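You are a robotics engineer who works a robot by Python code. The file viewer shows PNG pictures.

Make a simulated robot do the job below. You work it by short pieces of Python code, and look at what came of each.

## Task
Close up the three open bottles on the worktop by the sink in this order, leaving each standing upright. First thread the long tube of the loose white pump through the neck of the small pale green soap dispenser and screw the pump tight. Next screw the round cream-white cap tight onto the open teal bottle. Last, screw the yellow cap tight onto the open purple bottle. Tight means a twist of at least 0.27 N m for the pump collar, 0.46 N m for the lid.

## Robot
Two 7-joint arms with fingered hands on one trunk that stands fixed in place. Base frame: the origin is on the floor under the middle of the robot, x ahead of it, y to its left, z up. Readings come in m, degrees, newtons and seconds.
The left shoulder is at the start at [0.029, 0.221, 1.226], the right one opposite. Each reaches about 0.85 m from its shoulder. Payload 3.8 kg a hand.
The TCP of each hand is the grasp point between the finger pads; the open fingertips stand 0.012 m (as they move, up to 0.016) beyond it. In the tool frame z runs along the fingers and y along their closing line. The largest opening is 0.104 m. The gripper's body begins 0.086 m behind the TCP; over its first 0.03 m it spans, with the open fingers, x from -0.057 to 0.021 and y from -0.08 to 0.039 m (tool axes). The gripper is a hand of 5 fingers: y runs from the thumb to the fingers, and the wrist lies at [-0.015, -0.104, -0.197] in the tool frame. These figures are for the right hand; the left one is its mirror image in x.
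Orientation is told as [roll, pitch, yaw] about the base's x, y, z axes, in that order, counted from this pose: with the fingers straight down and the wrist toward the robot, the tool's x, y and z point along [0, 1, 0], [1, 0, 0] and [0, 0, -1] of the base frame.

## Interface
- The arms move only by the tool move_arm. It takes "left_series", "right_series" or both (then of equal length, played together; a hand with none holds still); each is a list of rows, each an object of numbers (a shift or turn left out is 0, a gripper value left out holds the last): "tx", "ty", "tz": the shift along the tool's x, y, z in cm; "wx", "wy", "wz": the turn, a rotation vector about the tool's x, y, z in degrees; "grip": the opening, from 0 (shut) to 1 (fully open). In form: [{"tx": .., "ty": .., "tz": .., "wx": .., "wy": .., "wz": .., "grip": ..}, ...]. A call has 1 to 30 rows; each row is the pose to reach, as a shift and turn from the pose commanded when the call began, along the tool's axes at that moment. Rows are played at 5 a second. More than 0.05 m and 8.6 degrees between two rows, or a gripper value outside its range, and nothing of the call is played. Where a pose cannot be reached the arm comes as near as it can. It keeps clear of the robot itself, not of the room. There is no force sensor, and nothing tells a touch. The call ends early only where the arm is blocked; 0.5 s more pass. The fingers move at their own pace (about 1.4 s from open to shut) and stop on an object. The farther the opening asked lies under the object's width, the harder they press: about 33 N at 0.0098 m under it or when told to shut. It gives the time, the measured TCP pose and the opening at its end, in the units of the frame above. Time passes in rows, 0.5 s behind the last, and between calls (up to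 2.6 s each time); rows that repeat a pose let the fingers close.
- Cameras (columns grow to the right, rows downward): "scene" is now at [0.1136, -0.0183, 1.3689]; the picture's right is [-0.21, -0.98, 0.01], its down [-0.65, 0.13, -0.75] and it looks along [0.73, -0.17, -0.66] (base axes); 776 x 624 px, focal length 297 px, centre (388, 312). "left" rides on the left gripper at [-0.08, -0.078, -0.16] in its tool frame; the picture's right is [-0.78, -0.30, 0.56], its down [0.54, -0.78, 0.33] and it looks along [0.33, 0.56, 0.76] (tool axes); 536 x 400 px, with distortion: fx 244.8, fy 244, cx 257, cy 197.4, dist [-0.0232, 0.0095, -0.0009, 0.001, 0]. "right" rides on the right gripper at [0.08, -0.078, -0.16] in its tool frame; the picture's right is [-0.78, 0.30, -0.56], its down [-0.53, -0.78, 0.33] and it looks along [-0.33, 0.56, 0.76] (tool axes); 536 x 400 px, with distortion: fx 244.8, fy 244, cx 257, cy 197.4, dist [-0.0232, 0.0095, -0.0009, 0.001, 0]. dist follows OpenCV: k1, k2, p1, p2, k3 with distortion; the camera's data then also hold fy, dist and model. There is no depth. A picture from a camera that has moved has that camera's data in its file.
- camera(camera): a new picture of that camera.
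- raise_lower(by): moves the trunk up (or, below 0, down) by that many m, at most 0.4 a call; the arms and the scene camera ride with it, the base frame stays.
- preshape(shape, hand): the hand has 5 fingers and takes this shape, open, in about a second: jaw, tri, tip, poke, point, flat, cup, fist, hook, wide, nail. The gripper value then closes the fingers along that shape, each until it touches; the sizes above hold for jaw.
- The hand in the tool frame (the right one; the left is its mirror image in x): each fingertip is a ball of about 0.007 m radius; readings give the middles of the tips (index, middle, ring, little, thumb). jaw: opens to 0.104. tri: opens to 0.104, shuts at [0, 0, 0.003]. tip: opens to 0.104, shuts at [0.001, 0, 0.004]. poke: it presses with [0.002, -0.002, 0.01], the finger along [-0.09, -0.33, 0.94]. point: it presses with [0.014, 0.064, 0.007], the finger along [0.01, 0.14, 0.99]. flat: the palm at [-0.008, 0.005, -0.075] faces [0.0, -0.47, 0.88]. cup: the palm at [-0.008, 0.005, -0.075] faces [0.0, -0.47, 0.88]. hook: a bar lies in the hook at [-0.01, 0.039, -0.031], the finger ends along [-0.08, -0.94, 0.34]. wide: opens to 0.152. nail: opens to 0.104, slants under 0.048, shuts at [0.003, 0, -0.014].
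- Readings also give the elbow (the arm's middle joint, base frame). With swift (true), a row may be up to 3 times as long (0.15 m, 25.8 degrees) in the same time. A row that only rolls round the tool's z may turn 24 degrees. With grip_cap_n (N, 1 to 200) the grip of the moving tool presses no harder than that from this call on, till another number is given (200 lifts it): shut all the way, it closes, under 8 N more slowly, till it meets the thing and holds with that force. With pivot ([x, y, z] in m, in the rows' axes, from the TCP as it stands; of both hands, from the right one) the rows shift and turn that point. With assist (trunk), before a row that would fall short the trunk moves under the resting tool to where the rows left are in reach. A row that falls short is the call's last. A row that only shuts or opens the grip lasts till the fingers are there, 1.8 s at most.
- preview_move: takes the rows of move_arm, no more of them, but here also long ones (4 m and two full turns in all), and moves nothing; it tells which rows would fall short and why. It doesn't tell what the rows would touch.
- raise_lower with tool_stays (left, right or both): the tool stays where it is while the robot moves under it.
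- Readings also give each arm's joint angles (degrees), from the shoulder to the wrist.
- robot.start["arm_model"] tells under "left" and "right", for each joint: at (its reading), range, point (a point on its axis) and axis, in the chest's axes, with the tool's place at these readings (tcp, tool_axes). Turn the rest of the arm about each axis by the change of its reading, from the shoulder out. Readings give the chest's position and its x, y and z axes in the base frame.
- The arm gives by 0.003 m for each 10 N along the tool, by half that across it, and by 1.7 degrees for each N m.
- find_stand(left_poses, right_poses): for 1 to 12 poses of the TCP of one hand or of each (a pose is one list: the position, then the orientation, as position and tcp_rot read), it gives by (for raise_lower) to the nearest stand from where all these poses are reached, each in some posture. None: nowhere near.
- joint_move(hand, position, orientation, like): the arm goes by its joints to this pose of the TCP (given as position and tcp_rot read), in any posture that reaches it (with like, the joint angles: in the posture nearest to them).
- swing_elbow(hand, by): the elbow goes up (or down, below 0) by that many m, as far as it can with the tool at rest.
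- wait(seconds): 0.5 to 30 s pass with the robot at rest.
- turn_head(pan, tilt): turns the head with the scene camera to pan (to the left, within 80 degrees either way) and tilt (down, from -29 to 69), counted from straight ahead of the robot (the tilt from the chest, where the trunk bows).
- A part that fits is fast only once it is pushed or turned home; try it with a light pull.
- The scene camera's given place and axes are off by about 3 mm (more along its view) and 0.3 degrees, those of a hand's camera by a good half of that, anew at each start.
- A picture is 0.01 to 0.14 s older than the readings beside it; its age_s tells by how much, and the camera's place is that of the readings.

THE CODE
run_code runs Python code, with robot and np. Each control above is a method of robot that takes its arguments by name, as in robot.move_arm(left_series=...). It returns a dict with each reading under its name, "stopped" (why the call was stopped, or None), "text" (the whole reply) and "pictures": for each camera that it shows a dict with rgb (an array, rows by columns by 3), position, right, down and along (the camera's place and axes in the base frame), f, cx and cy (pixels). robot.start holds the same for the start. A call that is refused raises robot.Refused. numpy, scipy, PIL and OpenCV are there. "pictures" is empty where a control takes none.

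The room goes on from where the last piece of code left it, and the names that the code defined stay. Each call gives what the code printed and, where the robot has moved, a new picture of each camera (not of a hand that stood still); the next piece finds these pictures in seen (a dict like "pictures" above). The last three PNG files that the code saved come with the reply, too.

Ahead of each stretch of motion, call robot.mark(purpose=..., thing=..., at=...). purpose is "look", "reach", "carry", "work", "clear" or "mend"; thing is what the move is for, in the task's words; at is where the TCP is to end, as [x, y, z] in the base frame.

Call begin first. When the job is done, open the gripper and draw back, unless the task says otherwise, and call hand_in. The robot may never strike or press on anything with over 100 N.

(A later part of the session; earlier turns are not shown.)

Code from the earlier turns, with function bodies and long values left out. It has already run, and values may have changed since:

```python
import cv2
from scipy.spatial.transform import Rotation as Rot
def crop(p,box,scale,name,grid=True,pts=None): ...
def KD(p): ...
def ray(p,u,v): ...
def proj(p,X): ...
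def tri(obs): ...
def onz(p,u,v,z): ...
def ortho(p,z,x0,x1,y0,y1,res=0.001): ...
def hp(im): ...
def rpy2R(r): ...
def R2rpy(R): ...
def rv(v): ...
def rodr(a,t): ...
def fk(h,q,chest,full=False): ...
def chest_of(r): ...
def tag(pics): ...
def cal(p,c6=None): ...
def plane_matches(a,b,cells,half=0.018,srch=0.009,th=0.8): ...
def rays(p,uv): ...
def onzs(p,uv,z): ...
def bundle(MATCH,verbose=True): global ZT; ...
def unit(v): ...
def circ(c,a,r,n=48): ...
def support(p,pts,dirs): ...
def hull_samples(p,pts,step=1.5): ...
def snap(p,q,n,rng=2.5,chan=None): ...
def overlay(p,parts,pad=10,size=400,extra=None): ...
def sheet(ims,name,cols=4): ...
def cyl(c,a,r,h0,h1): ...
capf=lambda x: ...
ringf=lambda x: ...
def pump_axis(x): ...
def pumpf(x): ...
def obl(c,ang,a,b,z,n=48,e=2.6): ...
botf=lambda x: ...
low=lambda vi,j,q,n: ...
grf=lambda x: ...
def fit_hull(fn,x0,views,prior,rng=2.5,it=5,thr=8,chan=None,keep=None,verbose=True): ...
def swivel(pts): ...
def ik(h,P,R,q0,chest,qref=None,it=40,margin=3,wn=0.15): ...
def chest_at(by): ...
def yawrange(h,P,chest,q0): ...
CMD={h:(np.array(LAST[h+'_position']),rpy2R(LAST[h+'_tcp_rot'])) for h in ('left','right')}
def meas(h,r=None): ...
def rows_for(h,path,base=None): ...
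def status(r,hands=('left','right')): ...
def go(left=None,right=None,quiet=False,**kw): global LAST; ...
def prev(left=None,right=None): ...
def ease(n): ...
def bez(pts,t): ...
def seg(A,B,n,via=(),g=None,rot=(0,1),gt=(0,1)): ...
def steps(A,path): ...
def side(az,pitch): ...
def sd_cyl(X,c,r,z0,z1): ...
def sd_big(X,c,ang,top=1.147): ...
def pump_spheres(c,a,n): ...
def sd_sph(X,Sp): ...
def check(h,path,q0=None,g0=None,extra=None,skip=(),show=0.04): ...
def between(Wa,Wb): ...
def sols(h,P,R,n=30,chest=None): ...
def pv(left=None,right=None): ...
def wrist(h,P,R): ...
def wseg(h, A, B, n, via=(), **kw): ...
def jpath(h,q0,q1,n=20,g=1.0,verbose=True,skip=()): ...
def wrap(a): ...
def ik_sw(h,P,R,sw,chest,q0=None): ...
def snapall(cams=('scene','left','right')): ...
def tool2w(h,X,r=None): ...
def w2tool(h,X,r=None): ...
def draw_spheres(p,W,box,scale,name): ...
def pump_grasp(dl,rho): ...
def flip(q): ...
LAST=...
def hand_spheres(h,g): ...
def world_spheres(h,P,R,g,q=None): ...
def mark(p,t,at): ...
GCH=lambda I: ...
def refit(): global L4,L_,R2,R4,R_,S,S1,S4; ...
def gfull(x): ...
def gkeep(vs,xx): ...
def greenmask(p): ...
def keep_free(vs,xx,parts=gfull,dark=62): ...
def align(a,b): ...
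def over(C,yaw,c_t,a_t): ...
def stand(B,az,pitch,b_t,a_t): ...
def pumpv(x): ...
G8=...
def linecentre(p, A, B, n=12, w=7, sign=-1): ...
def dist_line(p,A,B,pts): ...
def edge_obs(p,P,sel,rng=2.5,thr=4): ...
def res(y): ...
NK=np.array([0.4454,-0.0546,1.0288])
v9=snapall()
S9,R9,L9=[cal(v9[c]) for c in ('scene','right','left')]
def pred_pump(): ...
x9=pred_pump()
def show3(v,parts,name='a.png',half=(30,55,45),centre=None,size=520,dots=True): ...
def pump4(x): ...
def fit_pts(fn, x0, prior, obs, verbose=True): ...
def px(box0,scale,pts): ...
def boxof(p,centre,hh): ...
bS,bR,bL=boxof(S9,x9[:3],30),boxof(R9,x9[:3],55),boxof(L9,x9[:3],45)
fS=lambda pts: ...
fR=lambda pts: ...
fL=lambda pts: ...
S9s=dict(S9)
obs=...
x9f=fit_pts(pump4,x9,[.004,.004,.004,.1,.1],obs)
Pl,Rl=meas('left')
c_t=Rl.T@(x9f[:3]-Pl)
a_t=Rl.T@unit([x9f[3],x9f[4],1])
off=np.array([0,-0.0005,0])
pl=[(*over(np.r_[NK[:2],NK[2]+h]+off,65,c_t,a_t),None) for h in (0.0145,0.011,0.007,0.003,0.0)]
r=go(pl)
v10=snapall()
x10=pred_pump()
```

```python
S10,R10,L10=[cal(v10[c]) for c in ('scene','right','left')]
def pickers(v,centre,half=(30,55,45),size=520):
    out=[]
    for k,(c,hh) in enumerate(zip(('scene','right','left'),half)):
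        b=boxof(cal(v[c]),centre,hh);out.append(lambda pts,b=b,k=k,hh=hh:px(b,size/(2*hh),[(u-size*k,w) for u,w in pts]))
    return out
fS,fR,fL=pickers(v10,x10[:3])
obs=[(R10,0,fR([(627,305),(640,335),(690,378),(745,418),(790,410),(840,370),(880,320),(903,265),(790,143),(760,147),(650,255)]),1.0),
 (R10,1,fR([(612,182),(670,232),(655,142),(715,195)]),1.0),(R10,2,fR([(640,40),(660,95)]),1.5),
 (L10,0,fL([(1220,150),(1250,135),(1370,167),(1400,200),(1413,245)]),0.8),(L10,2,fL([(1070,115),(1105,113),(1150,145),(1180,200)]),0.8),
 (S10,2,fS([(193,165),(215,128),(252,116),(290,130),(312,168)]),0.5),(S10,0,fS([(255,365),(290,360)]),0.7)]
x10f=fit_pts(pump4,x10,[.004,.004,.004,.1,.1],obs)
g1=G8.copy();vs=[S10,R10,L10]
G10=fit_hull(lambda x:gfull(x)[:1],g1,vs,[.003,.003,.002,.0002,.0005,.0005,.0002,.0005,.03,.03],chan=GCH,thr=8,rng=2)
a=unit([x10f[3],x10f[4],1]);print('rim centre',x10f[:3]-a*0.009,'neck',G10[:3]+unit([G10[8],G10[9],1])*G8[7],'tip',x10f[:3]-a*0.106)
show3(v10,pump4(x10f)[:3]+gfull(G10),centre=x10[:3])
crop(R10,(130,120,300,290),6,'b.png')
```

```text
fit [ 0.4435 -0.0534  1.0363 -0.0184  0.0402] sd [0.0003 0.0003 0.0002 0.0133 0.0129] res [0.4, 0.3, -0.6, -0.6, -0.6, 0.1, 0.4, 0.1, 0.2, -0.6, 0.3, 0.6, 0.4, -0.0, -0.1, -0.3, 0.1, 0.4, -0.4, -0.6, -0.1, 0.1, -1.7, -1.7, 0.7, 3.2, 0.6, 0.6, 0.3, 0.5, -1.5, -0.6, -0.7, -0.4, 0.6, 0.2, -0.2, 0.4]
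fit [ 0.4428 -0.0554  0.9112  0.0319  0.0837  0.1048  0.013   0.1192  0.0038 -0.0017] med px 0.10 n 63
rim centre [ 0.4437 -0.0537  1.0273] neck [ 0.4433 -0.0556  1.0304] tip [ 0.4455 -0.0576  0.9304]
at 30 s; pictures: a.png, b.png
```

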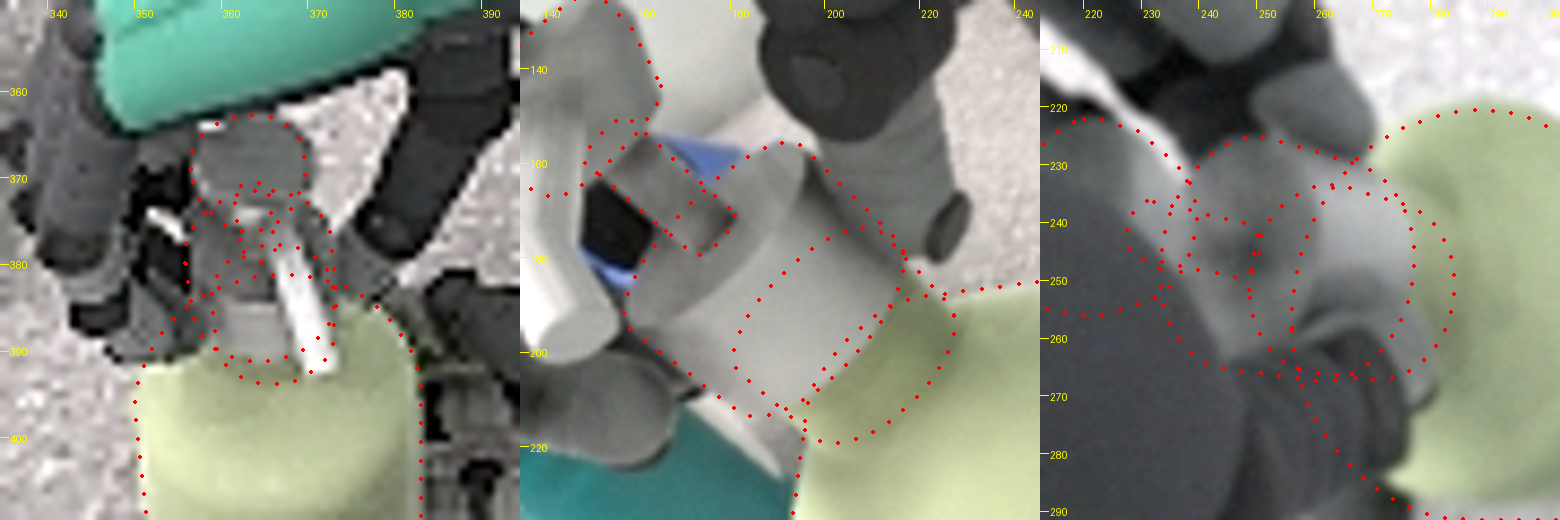

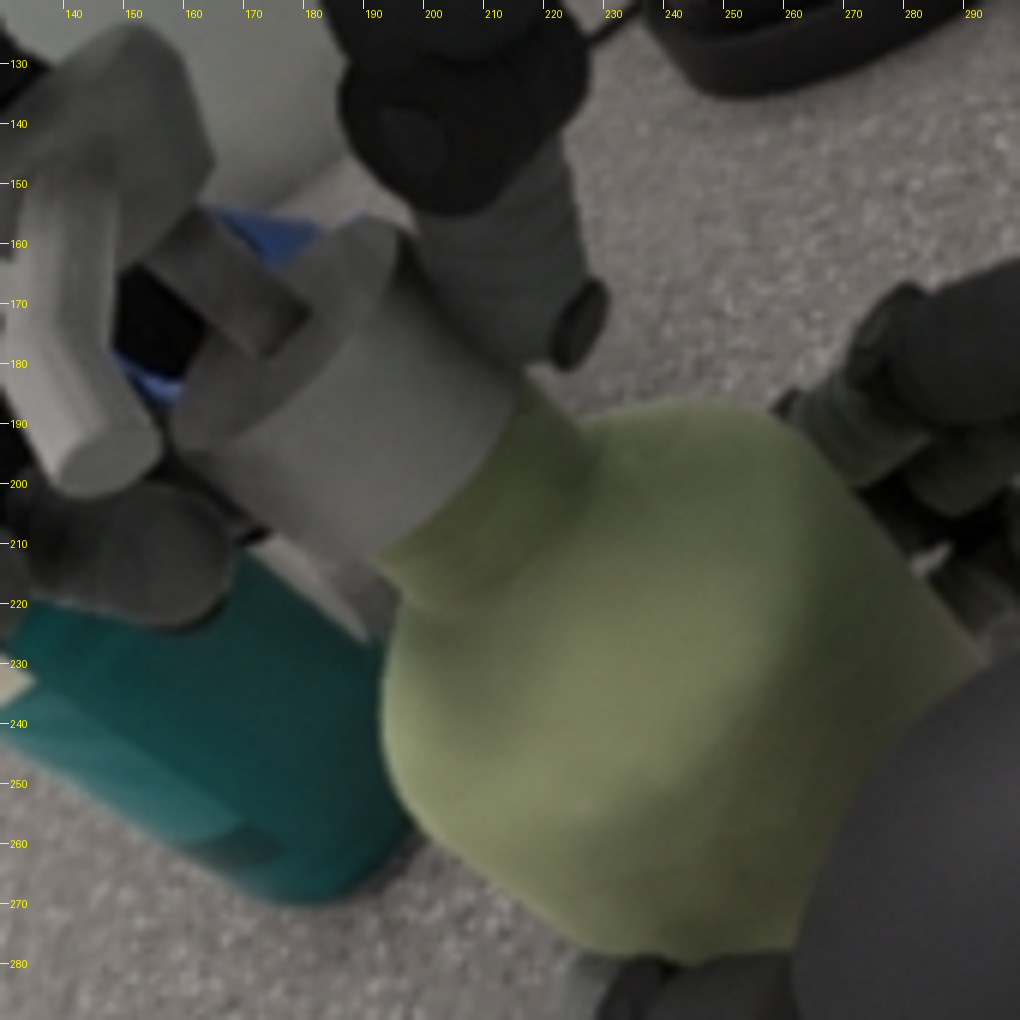

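```python
Pl,Rl=meas('left');c_old,a_old=c_t.copy(),a_t.copy()
c_t=Rl.T@(x10f[:3]-Pl);a_t=unit(0.65*Rl.T@unit([x10f[3],x10f[4],1])+0.35*a_old);print(c_t,a_t)
NK=np.array([0.4451,-0.0550,1.0290])
pl=[(*over(np.r_[NK[:2],NK[2]+h],65,c_t,a_t),None) for h in (0.0065,0.0075,0.006,0.004,0.002)]
print(pl[1][0]-Pl)
mark('work','white pump',pl[-1][0]);r=go(pl);print(r['left_fingertips'],r['right_fingertips'])
v11=snapall();x11=pred_pump();print(x11)
show3(v11,[pump4(x11)[0],pump4(x11)[2],gfull(G8)[1]],centre=x10[:3]);show3(v11,[],'b.png',centre=x10[:3])
```

```text
[0.0075 0.003  0.002 ] [ 0.1187  0.0288 -0.9925]
[ 0.0016 -0.0017  0.    ]
t 31.2 stopped None
left [ 0.4492 -0.0598  1.0378] [6.6, -1.7, 65.1] open 0.0244 err mm [-1.6  1.3  5.8] deg [-0.05 -0.22  0.19] q [84.2, -11.0, -99.9, 61.8, 66.8, -112.2, 134.1]
right [ 0.449  -0.0535  0.9645] [69.8, -0.9, -35.1] open 0.0506 err mm [ 0.4 -1.5  0.1] deg [-0.23  0.07 -0.1 ] q [12.6, 44.5, -60.6, 110.9, 131.5, 41.0, -11.9]
[[-0.0051, 0.0181, 0.0034], [0.0109, 0.0231, 0.0037], [0.0267, 0.0156, 0.002], [0.0421, 0.0183, -0.0123], [-0.0007, -0.016, 0.0026]] [[0.0057, 0.0335, 0.0041], [-0.0113, 0.0338, 0.0048], [-0.0265, 0.0345, 0.0006], [-0.043, 0.0281, -0.0118], [0.0003, -0.0361, 0.0026]]
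[ 0.4435 -0.0538  1.0368 -0.0038  0.0009]
at 31 s; pictures: scene, a.png, b.png
```

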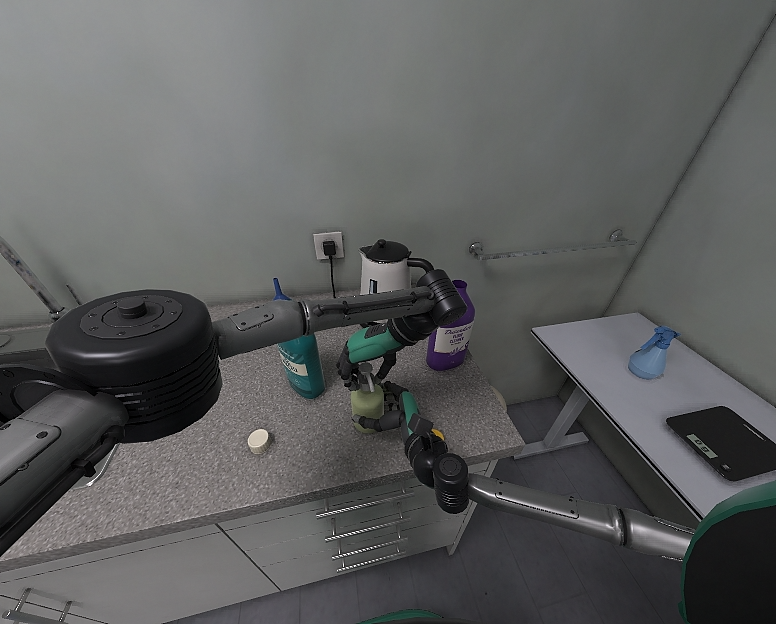

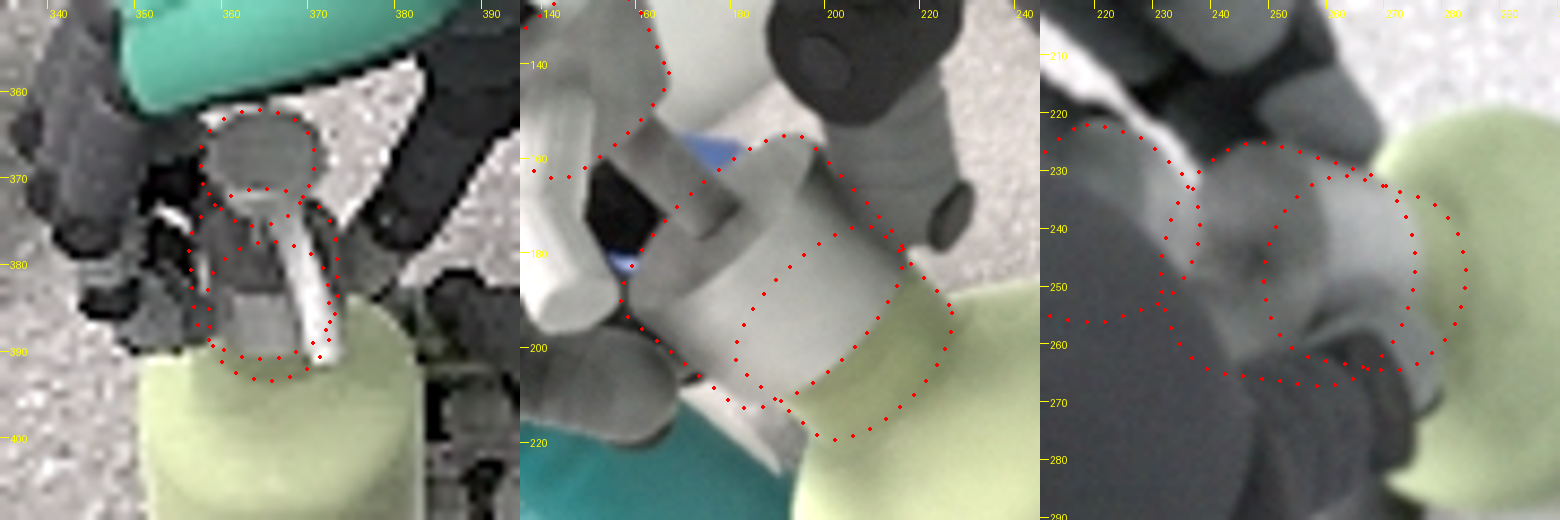

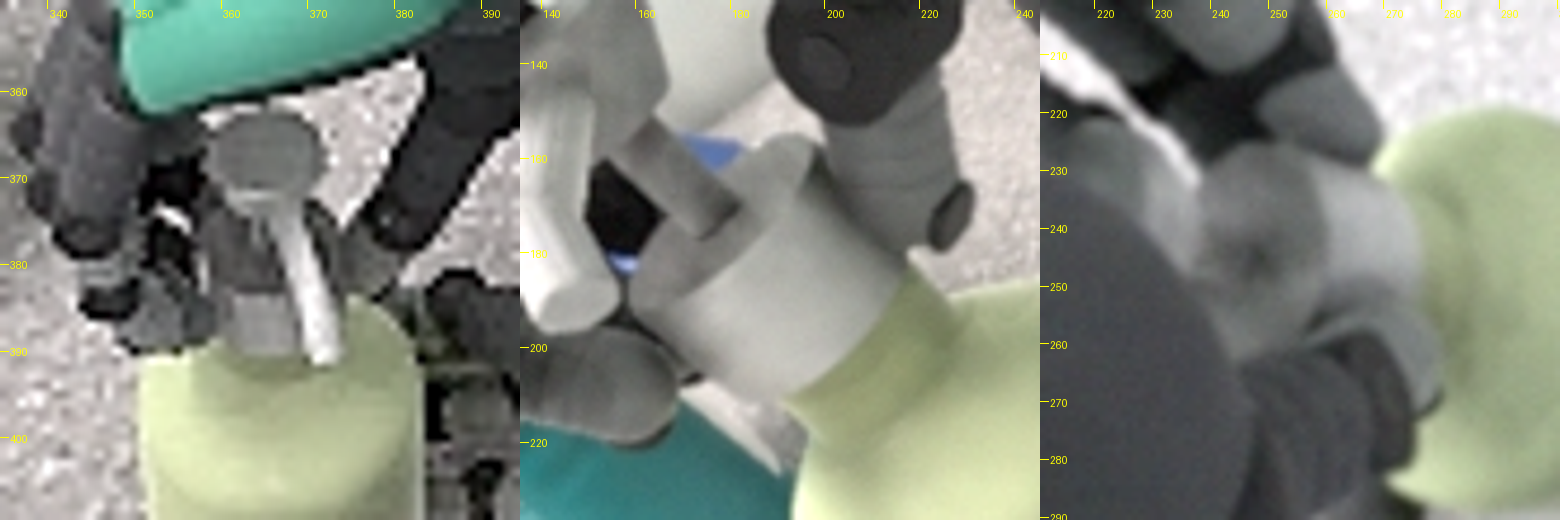

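```python
pl=[(*over(np.r_[NK[:2],NK[2]+h],65,c_t,a_t),None) for h in (0.007,0.0105)]
mark('mend','white pump',pl[-1][0]);r=go(pl);print(r['left_fingertips'],r['right_fingertips'])
v12=snapall();x12=pred_pump();print(x12)
show3(v12,[pump4(x12)[0],pump4(x12)[2],gfull(G8)[1]],centre=x10[:3]);show3(v12,[],'b.png',half=(18,36,30),centre=NK+[0,0,0.004])
```

```text
t 32.1 stopped None
left [ 0.4503 -0.0605  1.0421] [6.6, -1.2, 64.9] open 0.0241 err mm [-0.5  0.6  1.6] deg [-0.5  -0.01 -0.01] q [84.5, -10.8, -99.4, 62.2, 67.0, -112.5, 134.0]
right [ 0.449  -0.0533  0.9646] [69.9, -0.7, -34.9] open 0.0506 err mm [ 0.4 -1.3  0.2] deg [-0.03  0.18  0.1 ] q [12.5, 44.6, -60.6, 111.1, 131.6, 41.1, -12.0]
[[-0.0051, 0.0181, 0.0034], [0.0114, 0.023, 0.0041], [0.0267, 0.0156, 0.002], [0.0421, 0.0183, -0.0123], [-0.0007, -0.016, 0.0026]] [[0.0056, 0.0323, 0.0036], [-0.0113, 0.0338, 0.0048], [-0.0265, 0.0345, 0.0006], [-0.043, 0.0281, -0.0118], [0.0003, -0.0361, 0.0026]]
[ 0.4446 -0.0545  1.041  -0.0001  0.0088]
at 32 s; pictures: scene, left, a.png, b.png
```

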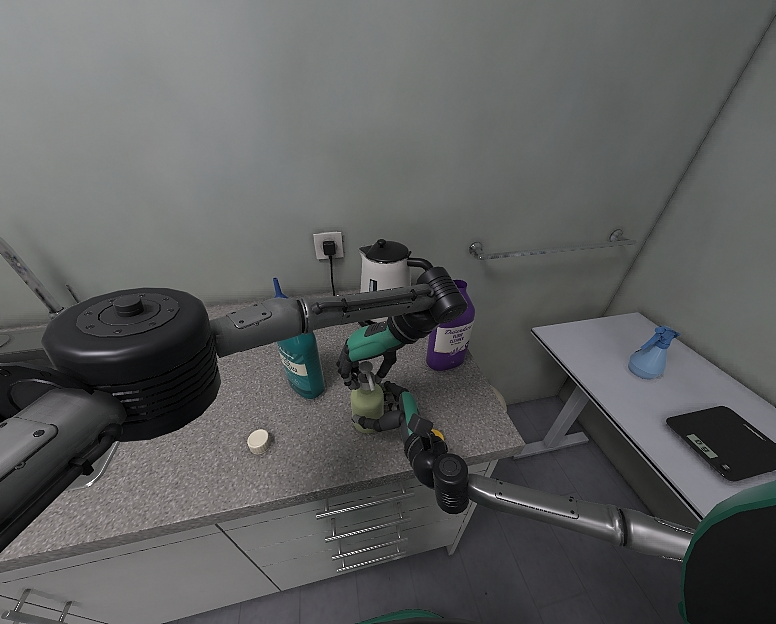

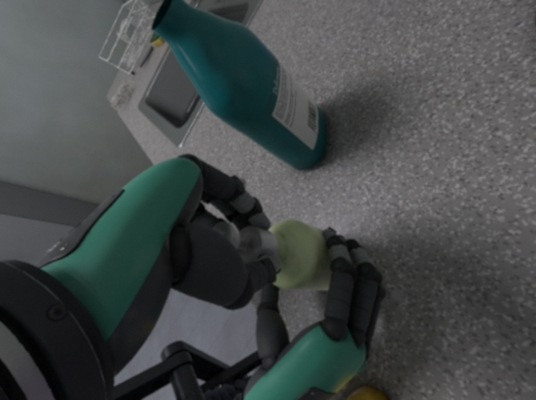

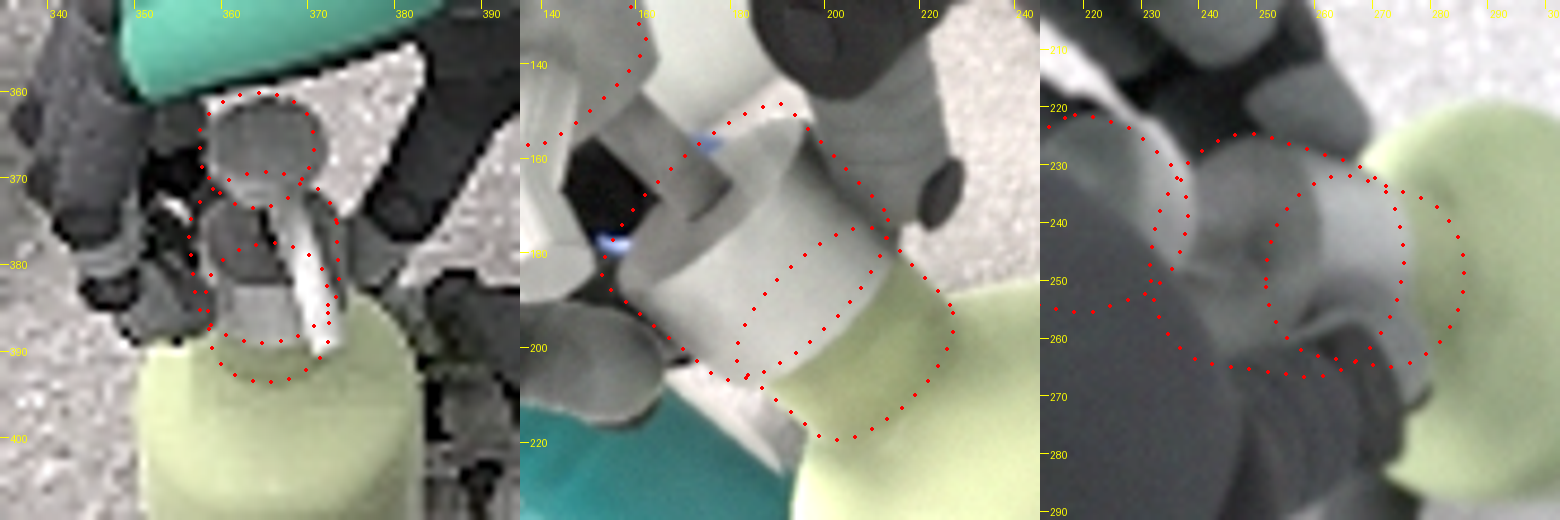

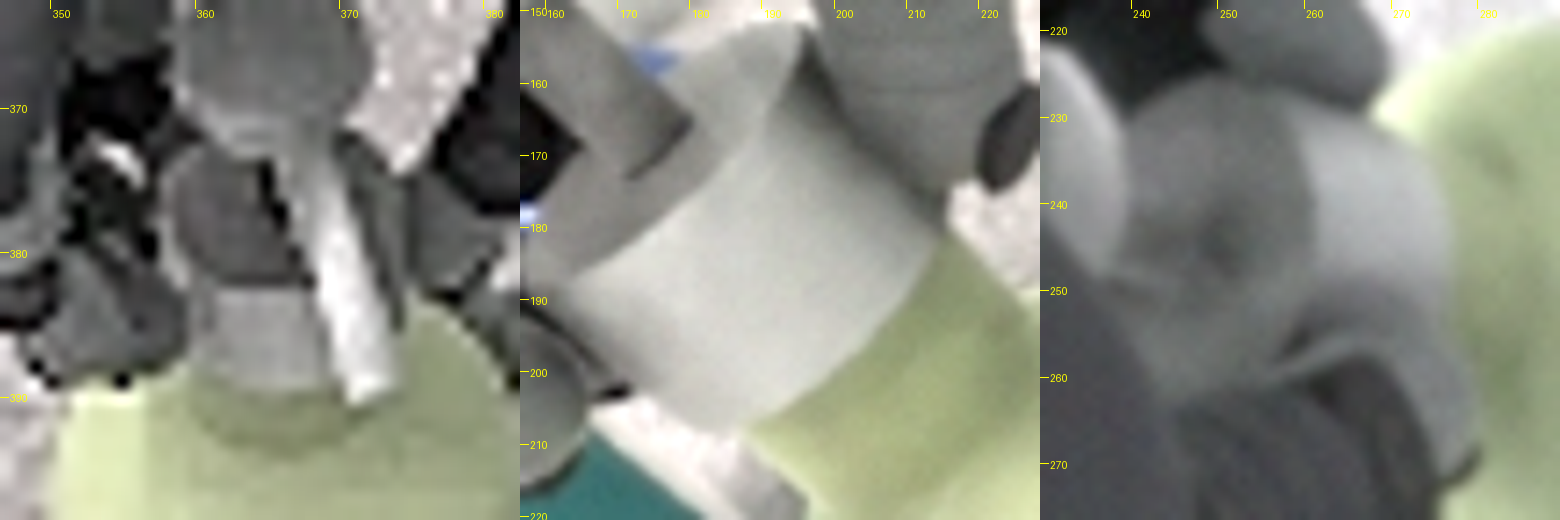

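```python
def near_poly(q,poly,tol):
    poly=np.array(poly,float);d=np.full(len(q),1e9)
    for a,b in zip(poly[:-1],poly[1:]):
        t=((q-a)@(b-a))/((b-a)@(b-a));m=(t>=0)&(t<=1);dd=np.linalg.norm(q-a-np.outer(np.clip(t,0,1),b-a),axis=1);d=np.minimum(d,np.where(m,dd,1e9))
    return d<tol
def trace(p,poly,rng=1.6,step=1.5):
    # snap a hand-drawn polyline to the nearest edge
    poly=np.array(poly,float);Q=[];N=[]
    for a,b in zip(poly[:-1],poly[1:]):
        L=np.linalg.norm(b-a);d=(b-a)/L
        for t in np.arange(0,L,step): Q.append(a+d*t);N.append([-d[1],d[0]])
    Q=np.array(Q);N=np.array(N);t,g=snap(p,Q,N,rng);return (Q+N*t[:,None])[g>3]
def avgview(cam,n=4):
    ps=[robot.camera(camera=cam)['pictures'][cam] for _ in range(n)];q=dict(ps[0]);q['cam']=cam
    q['rgb']=np.mean([p['rgb'].astype(np.float32) for p in ps],0).round().astype(np.uint8);return q
S12,R12,L12=[cal(v12[c]) for c in ('scene','right','left')]
fS,fR,fL=pickers(v12,NK+[0,0,0.004],half=(18,36,30))
def both(x):
    c=x[:3];a=unit([x[3],x[4],1]);g=G8.copy();g[:3]=x[5:8];gg=gfull(g)
    return [cyl(c,a,x[8],-x[9],x[9]),circ(c+a*x[9],a,x[8]),circ(c-a*x[9],a,x[8]),cyl(c,a,0.0036,0.009,0.026),gg[0],gg[1],pump4(x)[2]]
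obs=[(R12,2,trace(R12,fR([(750,428),(810,392),(870,343),(915,285),(942,230)])),0.5),(R12,1,trace(R12,fR([(590,272),(660,228),(730,160),(780,90)])),0.7),
 (R12,0,trace(R12,fR([(655,398),(700,425)])),0.5),(R12,0,trace(R12,fR([(830,110),(925,208)])),1.5),(R12,1,trace(R12,fR([(675,78),(740,35)])),0.7),
 (R12,5,trace(R12,fR([(752,436),(795,478)])),0.5),(R12,5,trace(R12,fR([(960,228),(1012,284)])),0.5),
 (R12,4,trace(R12,[(232,188),(246,186.5),(257,189)]),0.5),(R12,4,trace(R12,[(195,225),(193.5,238),(196,250),(208,262),(220,273)]),0.5),(R12,4,trace(R12,[(268,200),(290,228)]),0.5),
 (L12,2,trace(L12,fL([(1385,122),(1425,155),(1448,205),(1452,260),(1447,300)])),0.5),(L12,1,trace(L12,fL([(1290,125),(1310,180),(1315,235),(1300,295)])),0.7),
 (L12,1,trace(L12,fL([(1135,122),(1170,88),(1215,73)])),0.7),(L12,0,trace(L12,fL([(1290,92),(1365,112)])),0.7),
 (L12,4,trace(L12,[(269,229),(275,222.5),(284,219.3),(294,219.3),(305,222)]),0.5),(L12,4,trace(L12,[(276,284),(284,287.5),(296,288.5)]),0.5)]
x0=np.r_[x12,G8[:3],0.0155,0.009]
xb=fit_pts(both,x0,[.004,.004,.004,.1,.1,.002,.002,.002,.0004,.0004],obs,verbose=False);print(xb)
a=unit([xb[3],xb[4],1]);rim=xb[:3]-a*xb[9];nk=xb[5:8]+unit([G8[8],G8[9],1])*G8[7];print('rim',rim,'neck',nk,'d',rim-nk)
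P=both(xb);show3(v12,[P[1],P[2],P[4],P[5]],half=(18,45,45),centre=NK+[0,0,0.004])
```

```text
[ 0.4454 -0.0537  1.0386  0.0072 -0.0226  0.4447 -0.0546  0.9098  0.0145  0.0095]
rim [ 0.4454 -0.0535  1.0291] neck [ 0.4457 -0.0539  1.029 ] d [-0.0003  0.0005  0.0001]
at 32 s; pictures: a.png
```

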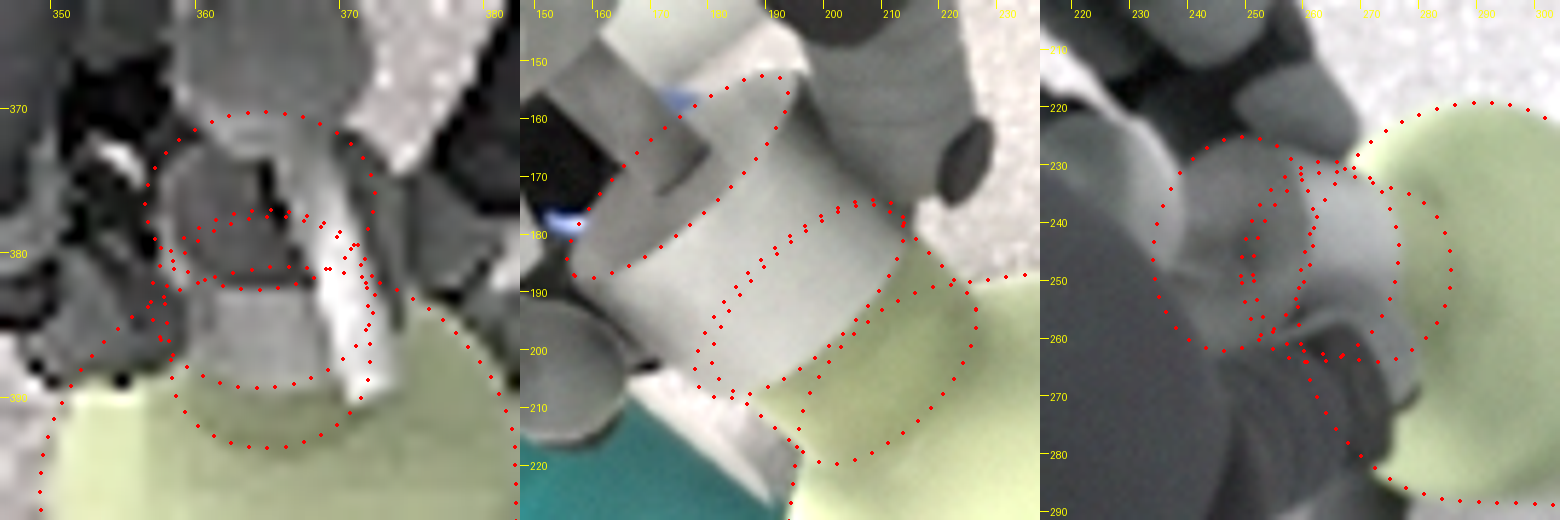

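```python
Pl,Rl=meas('left');c_t=Rl.T@(xb[:3]-Pl);a_t=unit(Rl.T@unit([xb[3]*0.6,xb[4]*0.6,1]));print(c_t,a_t)
NK=np.array([0.4457,-0.0541,1.0290]);bias=np.array([0.0004,-0.0005,0])
pl=[(*over(np.r_[NK[:2],NK[2]+h]+bias,65,c_t,a_t),None) for h in (0.0075,0.0055,0.0035,0.0015,0.0)]
print(pl[0][0]-CMD['left'][0],pl[-1][0]-CMD['left'][0])
mark('work','white pump',pl[-1][0]);r=go(pl);print(r['left_fingertips'],r['right_fingertips'])
v13=snapall();x13=pred_pump();print(x13)
P=both(np.r_[x13,xb[5:]]);show3(v13,[P[1],P[2],P[5]],half=(18,45,45),centre=NK+[0,0,0.004]);show3(v13,[],'b.png',half=(18,36,30),centre=NK+[0,0,0.004])
```

```text
[0.0069 0.004  0.0044] [ 0.1053  0.0105 -0.9944]
[ 0.0002 -0.0003 -0.0004] [ 0.0002 -0.0003 -0.0079]
t 33.5 stopped None
left [ 0.4509 -0.0613  1.0382] [6.0, -0.7, 65.0] open 0.0242 err mm [-0.1  0.1  5.6] deg [ 0.07 -0.08  0.03] q [84.1, -10.1, -99.2, 63.0, 66.5, -111.8, 134.6]
right [ 0.449  -0.0534  0.9645] [69.9, -0.8, -35.1] open 0.0506 err mm [ 0.4 -1.4  0.1] deg [-0.09  0.1  -0.1 ] q [12.6, 44.5, -60.6, 110.9, 131.4, 41.0, -12.0]
[[-0.0042, 0.0169, 0.0032], [0.0117, 0.0223, 0.0023], [0.0267, 0.0156, 0.002], [0.0421, 0.0183, -0.0123], [-0.0007, -0.016, 0.0026]] [[0.0056, 0.0323, 0.0036], [-0.0113, 0.0338, 0.0048], [-0.0265, 0.0345, 0.0006], [-0.043, 0.0281, -0.0118], [0.0003, -0.0361, 0.0026]]
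[ 0.446  -0.0545  1.0346 -0.0014 -0.0012]
at 34 s; pictures: scene, left, a.png, b.png
```

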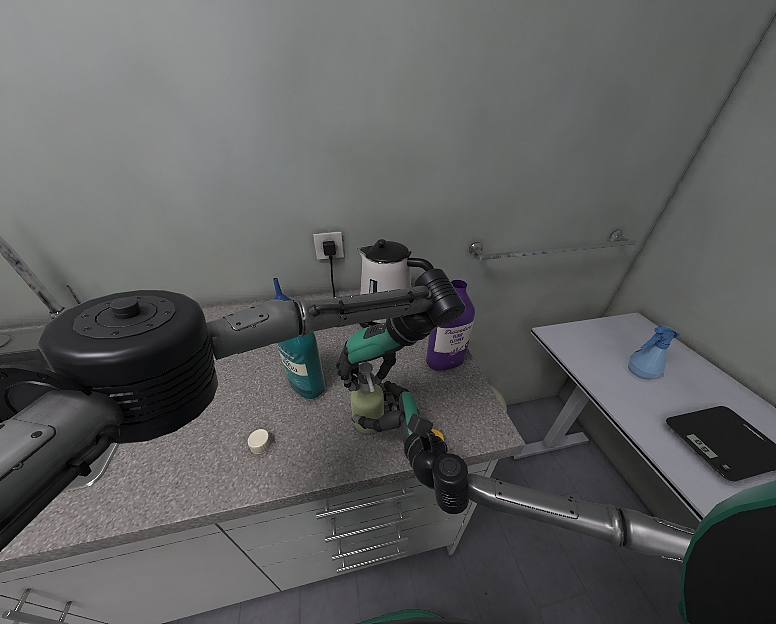

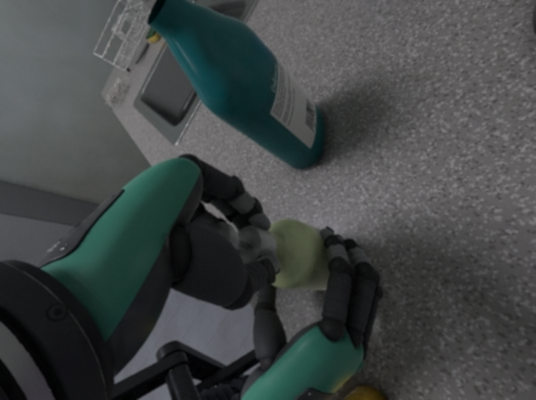

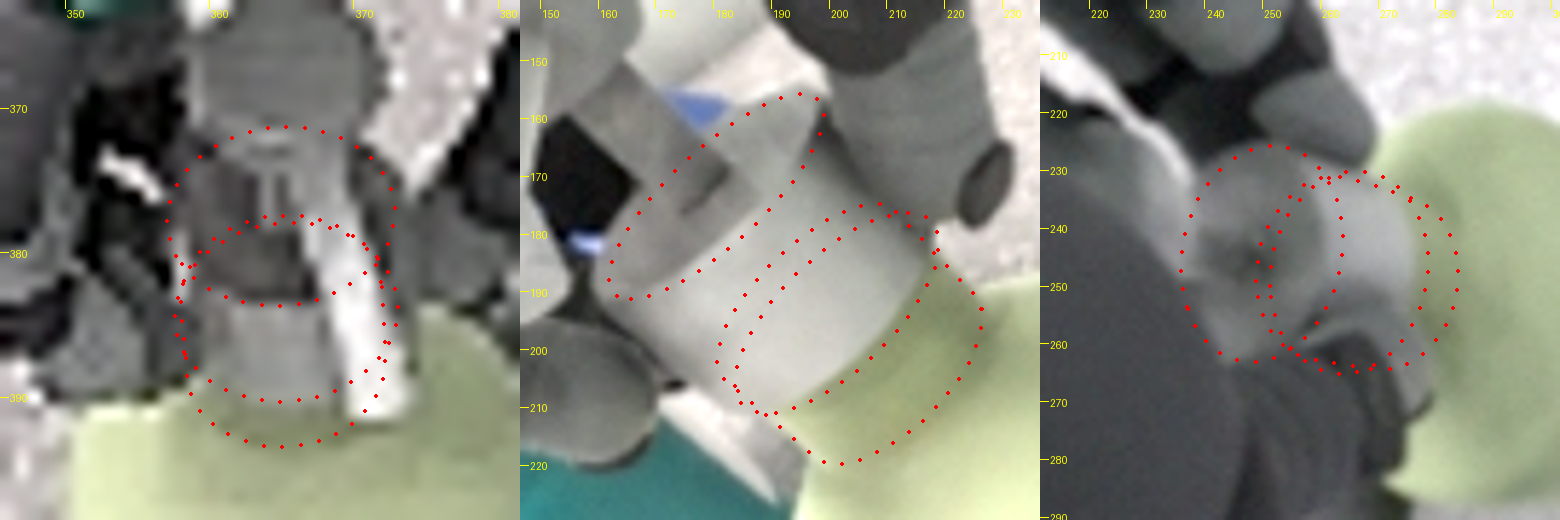

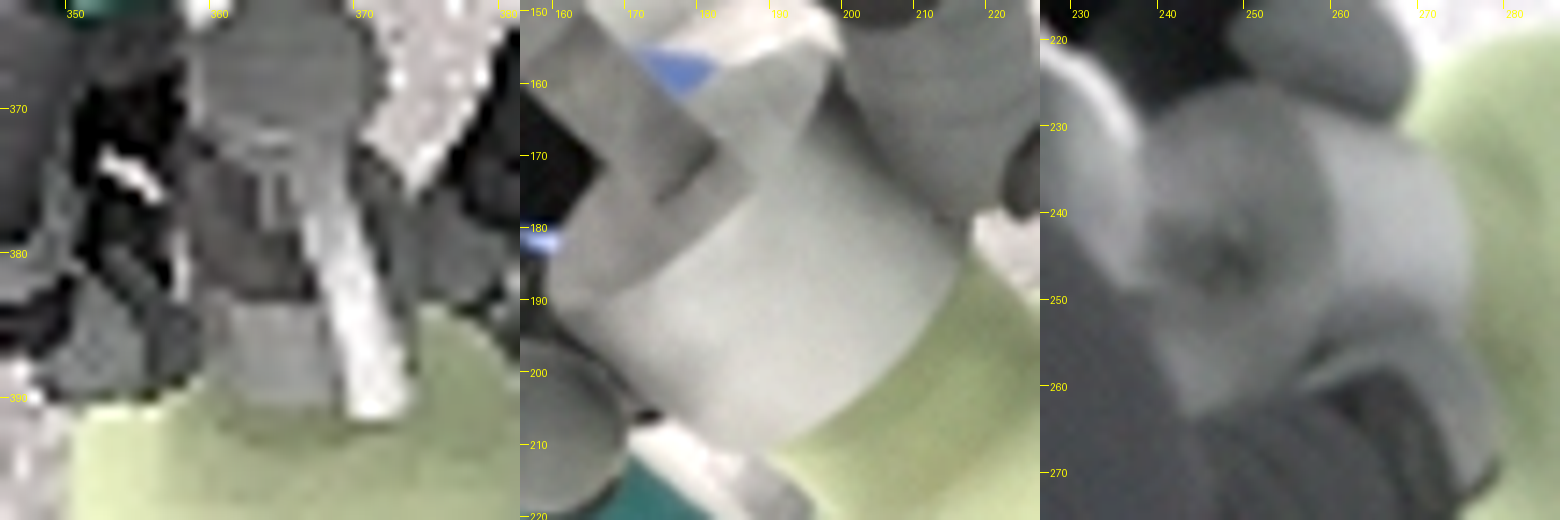

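```python
Pl,Rl=meas('left');c_t=Rl.T@(np.array([0.4456,-0.0539,1.036])-Pl);print(c_t)
ys=65-205*np.array([0.02]+list(np.linspace(0.055,0.975,24))+[1.0])
pl=[(*over(np.r_[NK[:2],1.0322-0.003*(65-y)/205],y,c_t,a_t),None) for y in ys]
print(steps(CMD['left'],pl))
Wl,ql=check('left',pl,skip=('green','pump'));between(Wl,[world_spheres('right',*meas('right'),0.5,LAST['right_joint angles'])])
t=pv(pl);print(t)
if t==['every row is in reach']:
    mark('work','white pump',pl[-1][0]);r=go(pl);print(r['left_fingertips'],r['right_fingertips'])
    v14=snapall();x14=pred_pump();print(x14)
    P=both(np.r_[x14,xb[5:]]);show3(v14,[P[1],P[2],P[5]],half=(30,65,55),centre=NK+[0,0,0.01])
```

```text
[0.0077 0.0044 0.0031]
(np.float64(0.0018), np.float64(8.2))
left ik worst 0.0000 q [ 74.  14. -81.  65. 111. -83. -95.] {}
hand-hand 0.037 0
['left hand would fall short: row 23, 24, 25, 26 (row 23: joint 2, 7 at its end (1 is at the shoulder); short by 0.001 m and 112.0 degrees; another posture of the arm reaches the last pose; with assist the robot looks for a place from which the rows are in reach)']
at 34 s; pictures: scene
```

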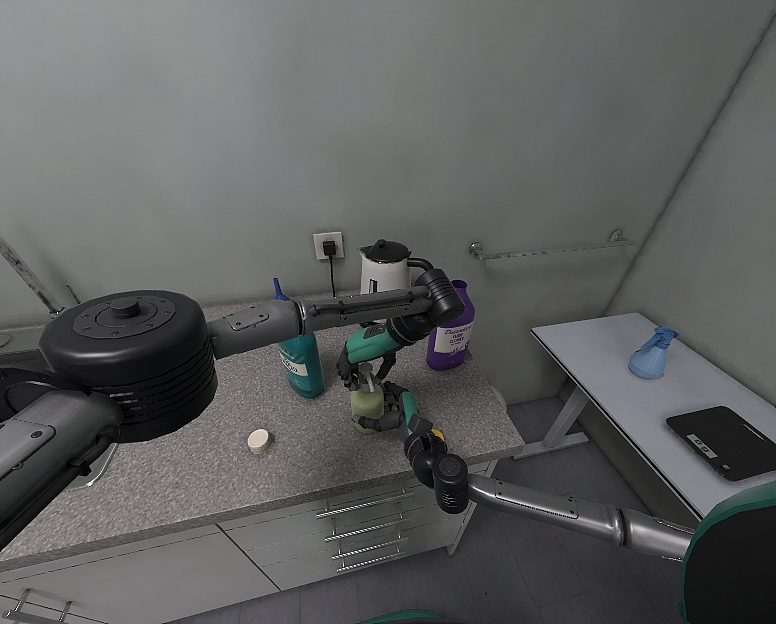

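```python
def rows_for(h,path,base=None):
    P,R=base or CMD[h];out=[];wp=np.zeros(3)
    for p,r,g in path:
        t=R.T@(p-P)*100;w=np.degrees(Rot.from_matrix(R.T@r).as_rotvec());n=np.linalg.norm(w)
        if n>1e-6: w=min((w*(n+k*360)/n for k in (-2,-1,0,1)),key=lambda c:np.linalg.norm(c-wp))
        wp=w
        d=dict(tx=t[0],ty=t[1],tz=t[2],wx=w[0],wy=w[1],wz=w[2]);d={k:float(round(v,4)) for k,v in d.items()}
        if g is not None: d['grip']=float(np.clip(g,0,1))
        out.append(d)
    return out
print(rows_for('left',pl)[20:])
t=pv(pl);print(t)
if t==['every row is in reach']:
    mark('work','white pump',pl[-1][0]);r=go(pl);print(r['left_fingertips'],r['right_fingertips'])
    v14=snapall();x14=pred_pump();print(x14)
    P=both(np.r_[x14,xb[5:]]);show3(v14,[P[1],P[2],P[5]],half=(30,65,55),centre=NK+[0,0,0.01])
```

```text
[{'tx': 1.6413, 'ty': 0.6933, 'tz': 0.2506, 'wx': -17.5937, 'wy': -1.7529, 'wz': 166.1368}, {'tx': 1.5945, 'ty': 0.8151, 'tz': 0.259, 'wx': -18.4572, 'wy': -1.8389, 'wz': 174.2908}, {'tx': 1.5309, 'ty': 0.929, 'tz': 0.2655, 'wx': -19.3207, 'wy': -1.925, 'wz': 182.4447}, {'tx': 1.4517, 'ty': 1.0329, 'tz': 0.2703, 'wx': -20.1842, 'wy': -2.011, 'wz': 190.5987}, {'tx': 1.3586, 'ty': 1.1246, 'tz': 0.2735, 'wx': -21.0477, 'wy': -2.097, 'wz': 198.7526}, {'tx': 1.2942, 'ty': 1.1749, 'tz': 0.2748, 'wx': -21.5873, 'wy': -2.1508, 'wz': 203.8489}]
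['every row is in reach']
t 39.3 stopped None
left [ 0.4427 -0.0453  1.0315] [6.2, -0.8, -140.1] open 0.024 err mm [-1.3 -0.1  0.1] deg [-0.25  0.05 -0.07] q [80.5, 14.5, -91.9, 65.9, 121.4, -77.6, -97.2]
right [ 0.4483 -0.0518  0.965 ] [69.8, -0.7, -35.0] open 0.0506 err mm [-0.3  0.2  0.6] deg [-0.12  0.23 -0.  ] q [12.6, 44.4, -60.7, 110.9, 131.5, 41.1, -12.1]
[[-0.0067, 0.0164, 0.0027], [0.0109, 0.0229, 0.004], [0.0267, 0.0156, 0.002], [0.0421, 0.0183, -0.0123], [-0.0001, -0.0152, 0.0022]] [[0.0046, 0.0324, 0.0044], [-0.0113, 0.0338, 0.0048], [-0.0265, 0.0345, 0.0006], [-0.043, 0.0281, -0.0118], [0.0014, -0.0367, 0.0028]]
[ 0.4444 -0.0543  1.0293  0.0009  0.0043]
at 39 s; pictures: scene, left, a.png
```

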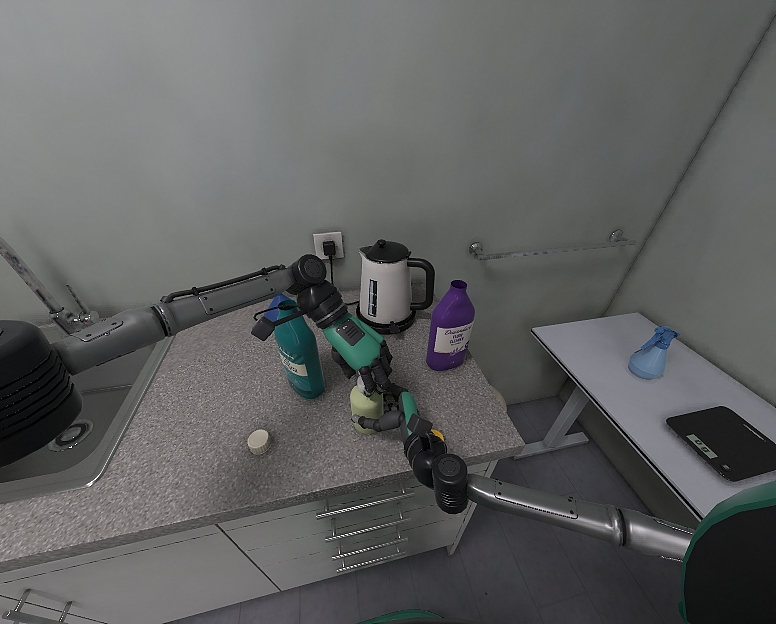

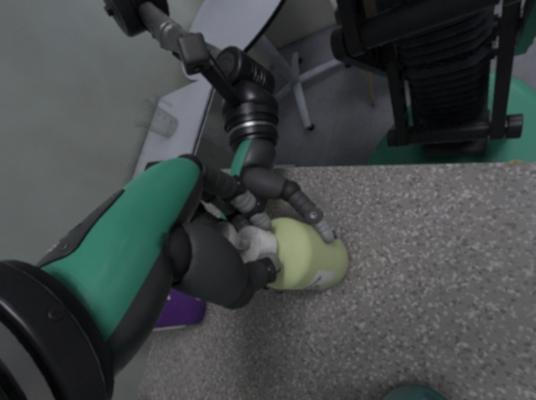

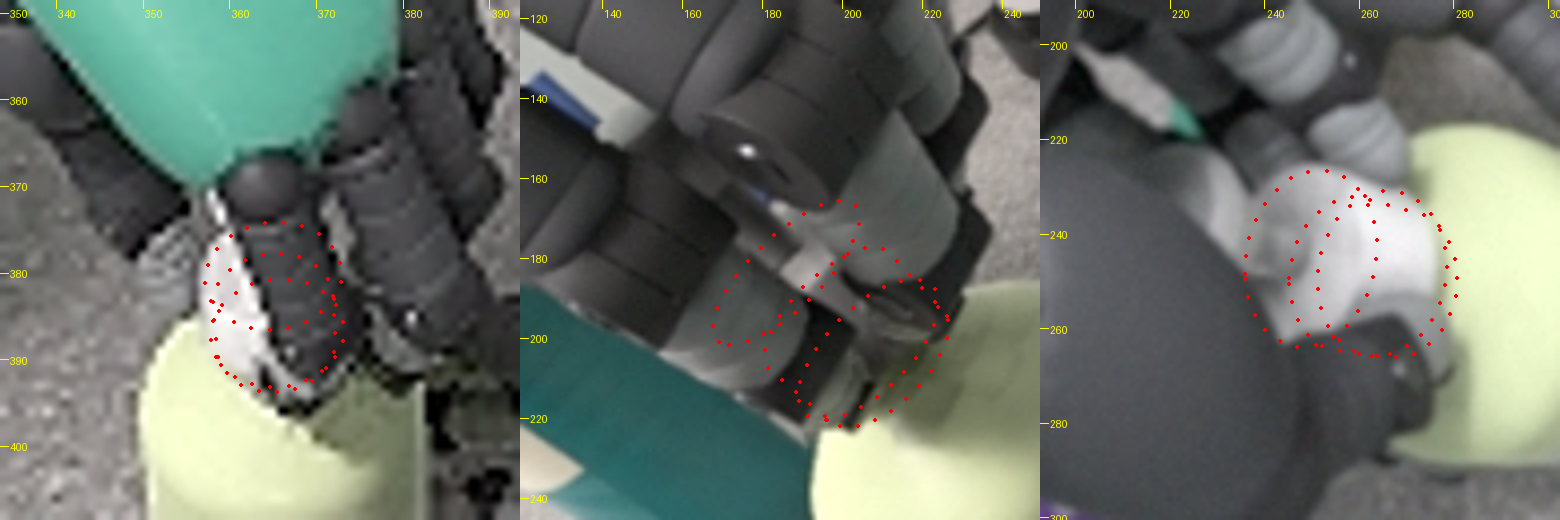

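```python
ys=np.array([-144,-152,-160,-167,-172])
pl=[(*over(np.r_[NK[:2],z],y,c_t,a_t),None) for y,z in zip(ys,(1.028,1.0268,1.0258,1.025,1.0245))]
Wl,ql=check('left',pl,skip=('green','pump'));between(Wl,[world_spheres('right',*meas('right'),0.5,LAST['right_joint angles'])])
t=pv(pl);print(t)
if t==['every row is in reach']:
    mark('work','white pump',pl[-1][0]);r=go(pl);print(r['left_fingertips'],r['right_fingertips'])
    v15=snapall();x15=pred_pump();print(x15)
    P=both(np.r_[x15,xb[5:]]);show3(v15,[P[1],P[2],P[5]],half=(30,65,55),centre=NK+[0,0,0.01])
```

```text
left ik worst 0.0000 q [  78.   -3.  -87.   39.  112. -102. -130.] {'teal': (0.0223, 4, 64)}
hand-hand 0.0348 2
['every row is in reach']
t 40.8 stopped None
left [ 0.4471 -0.0468  1.0286] [6.1, -1.0, -172.3] open 0.0237 err mm [-1.9 -1.2  1.9] deg [-0.11  0.39 -0.27] q [80.6, -3.6, -93.4, 38.9, 118.6, -101.1, -130.7]
right [ 0.4482 -0.052   0.9649] [69.9, -0.8, -35.1] open 0.0503 err mm [-0.4  0.   0.5] deg [-0.09  0.1  -0.1 ] q [12.5, 44.2, -60.7, 110.4, 131.1, 40.9, -11.7]
[[-0.0067, 0.0164, 0.0027], [0.0096, 0.0229, 0.003], [0.0267, 0.0156, 0.002], [0.0421, 0.0183, -0.0123], [-0.0001, -0.0152, 0.0022]] [[0.0046, 0.0324, 0.0044], [-0.0113, 0.0338, 0.0048], [-0.0265, 0.0345, 0.0006], [-0.043, 0.0281, -0.0118], [-0.0002, -0.0366, 0.0038]]
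[ 0.4437 -0.0553  1.0264  0.0068  0.0019]
at 41 s; pictures: scene, left, a.png
```

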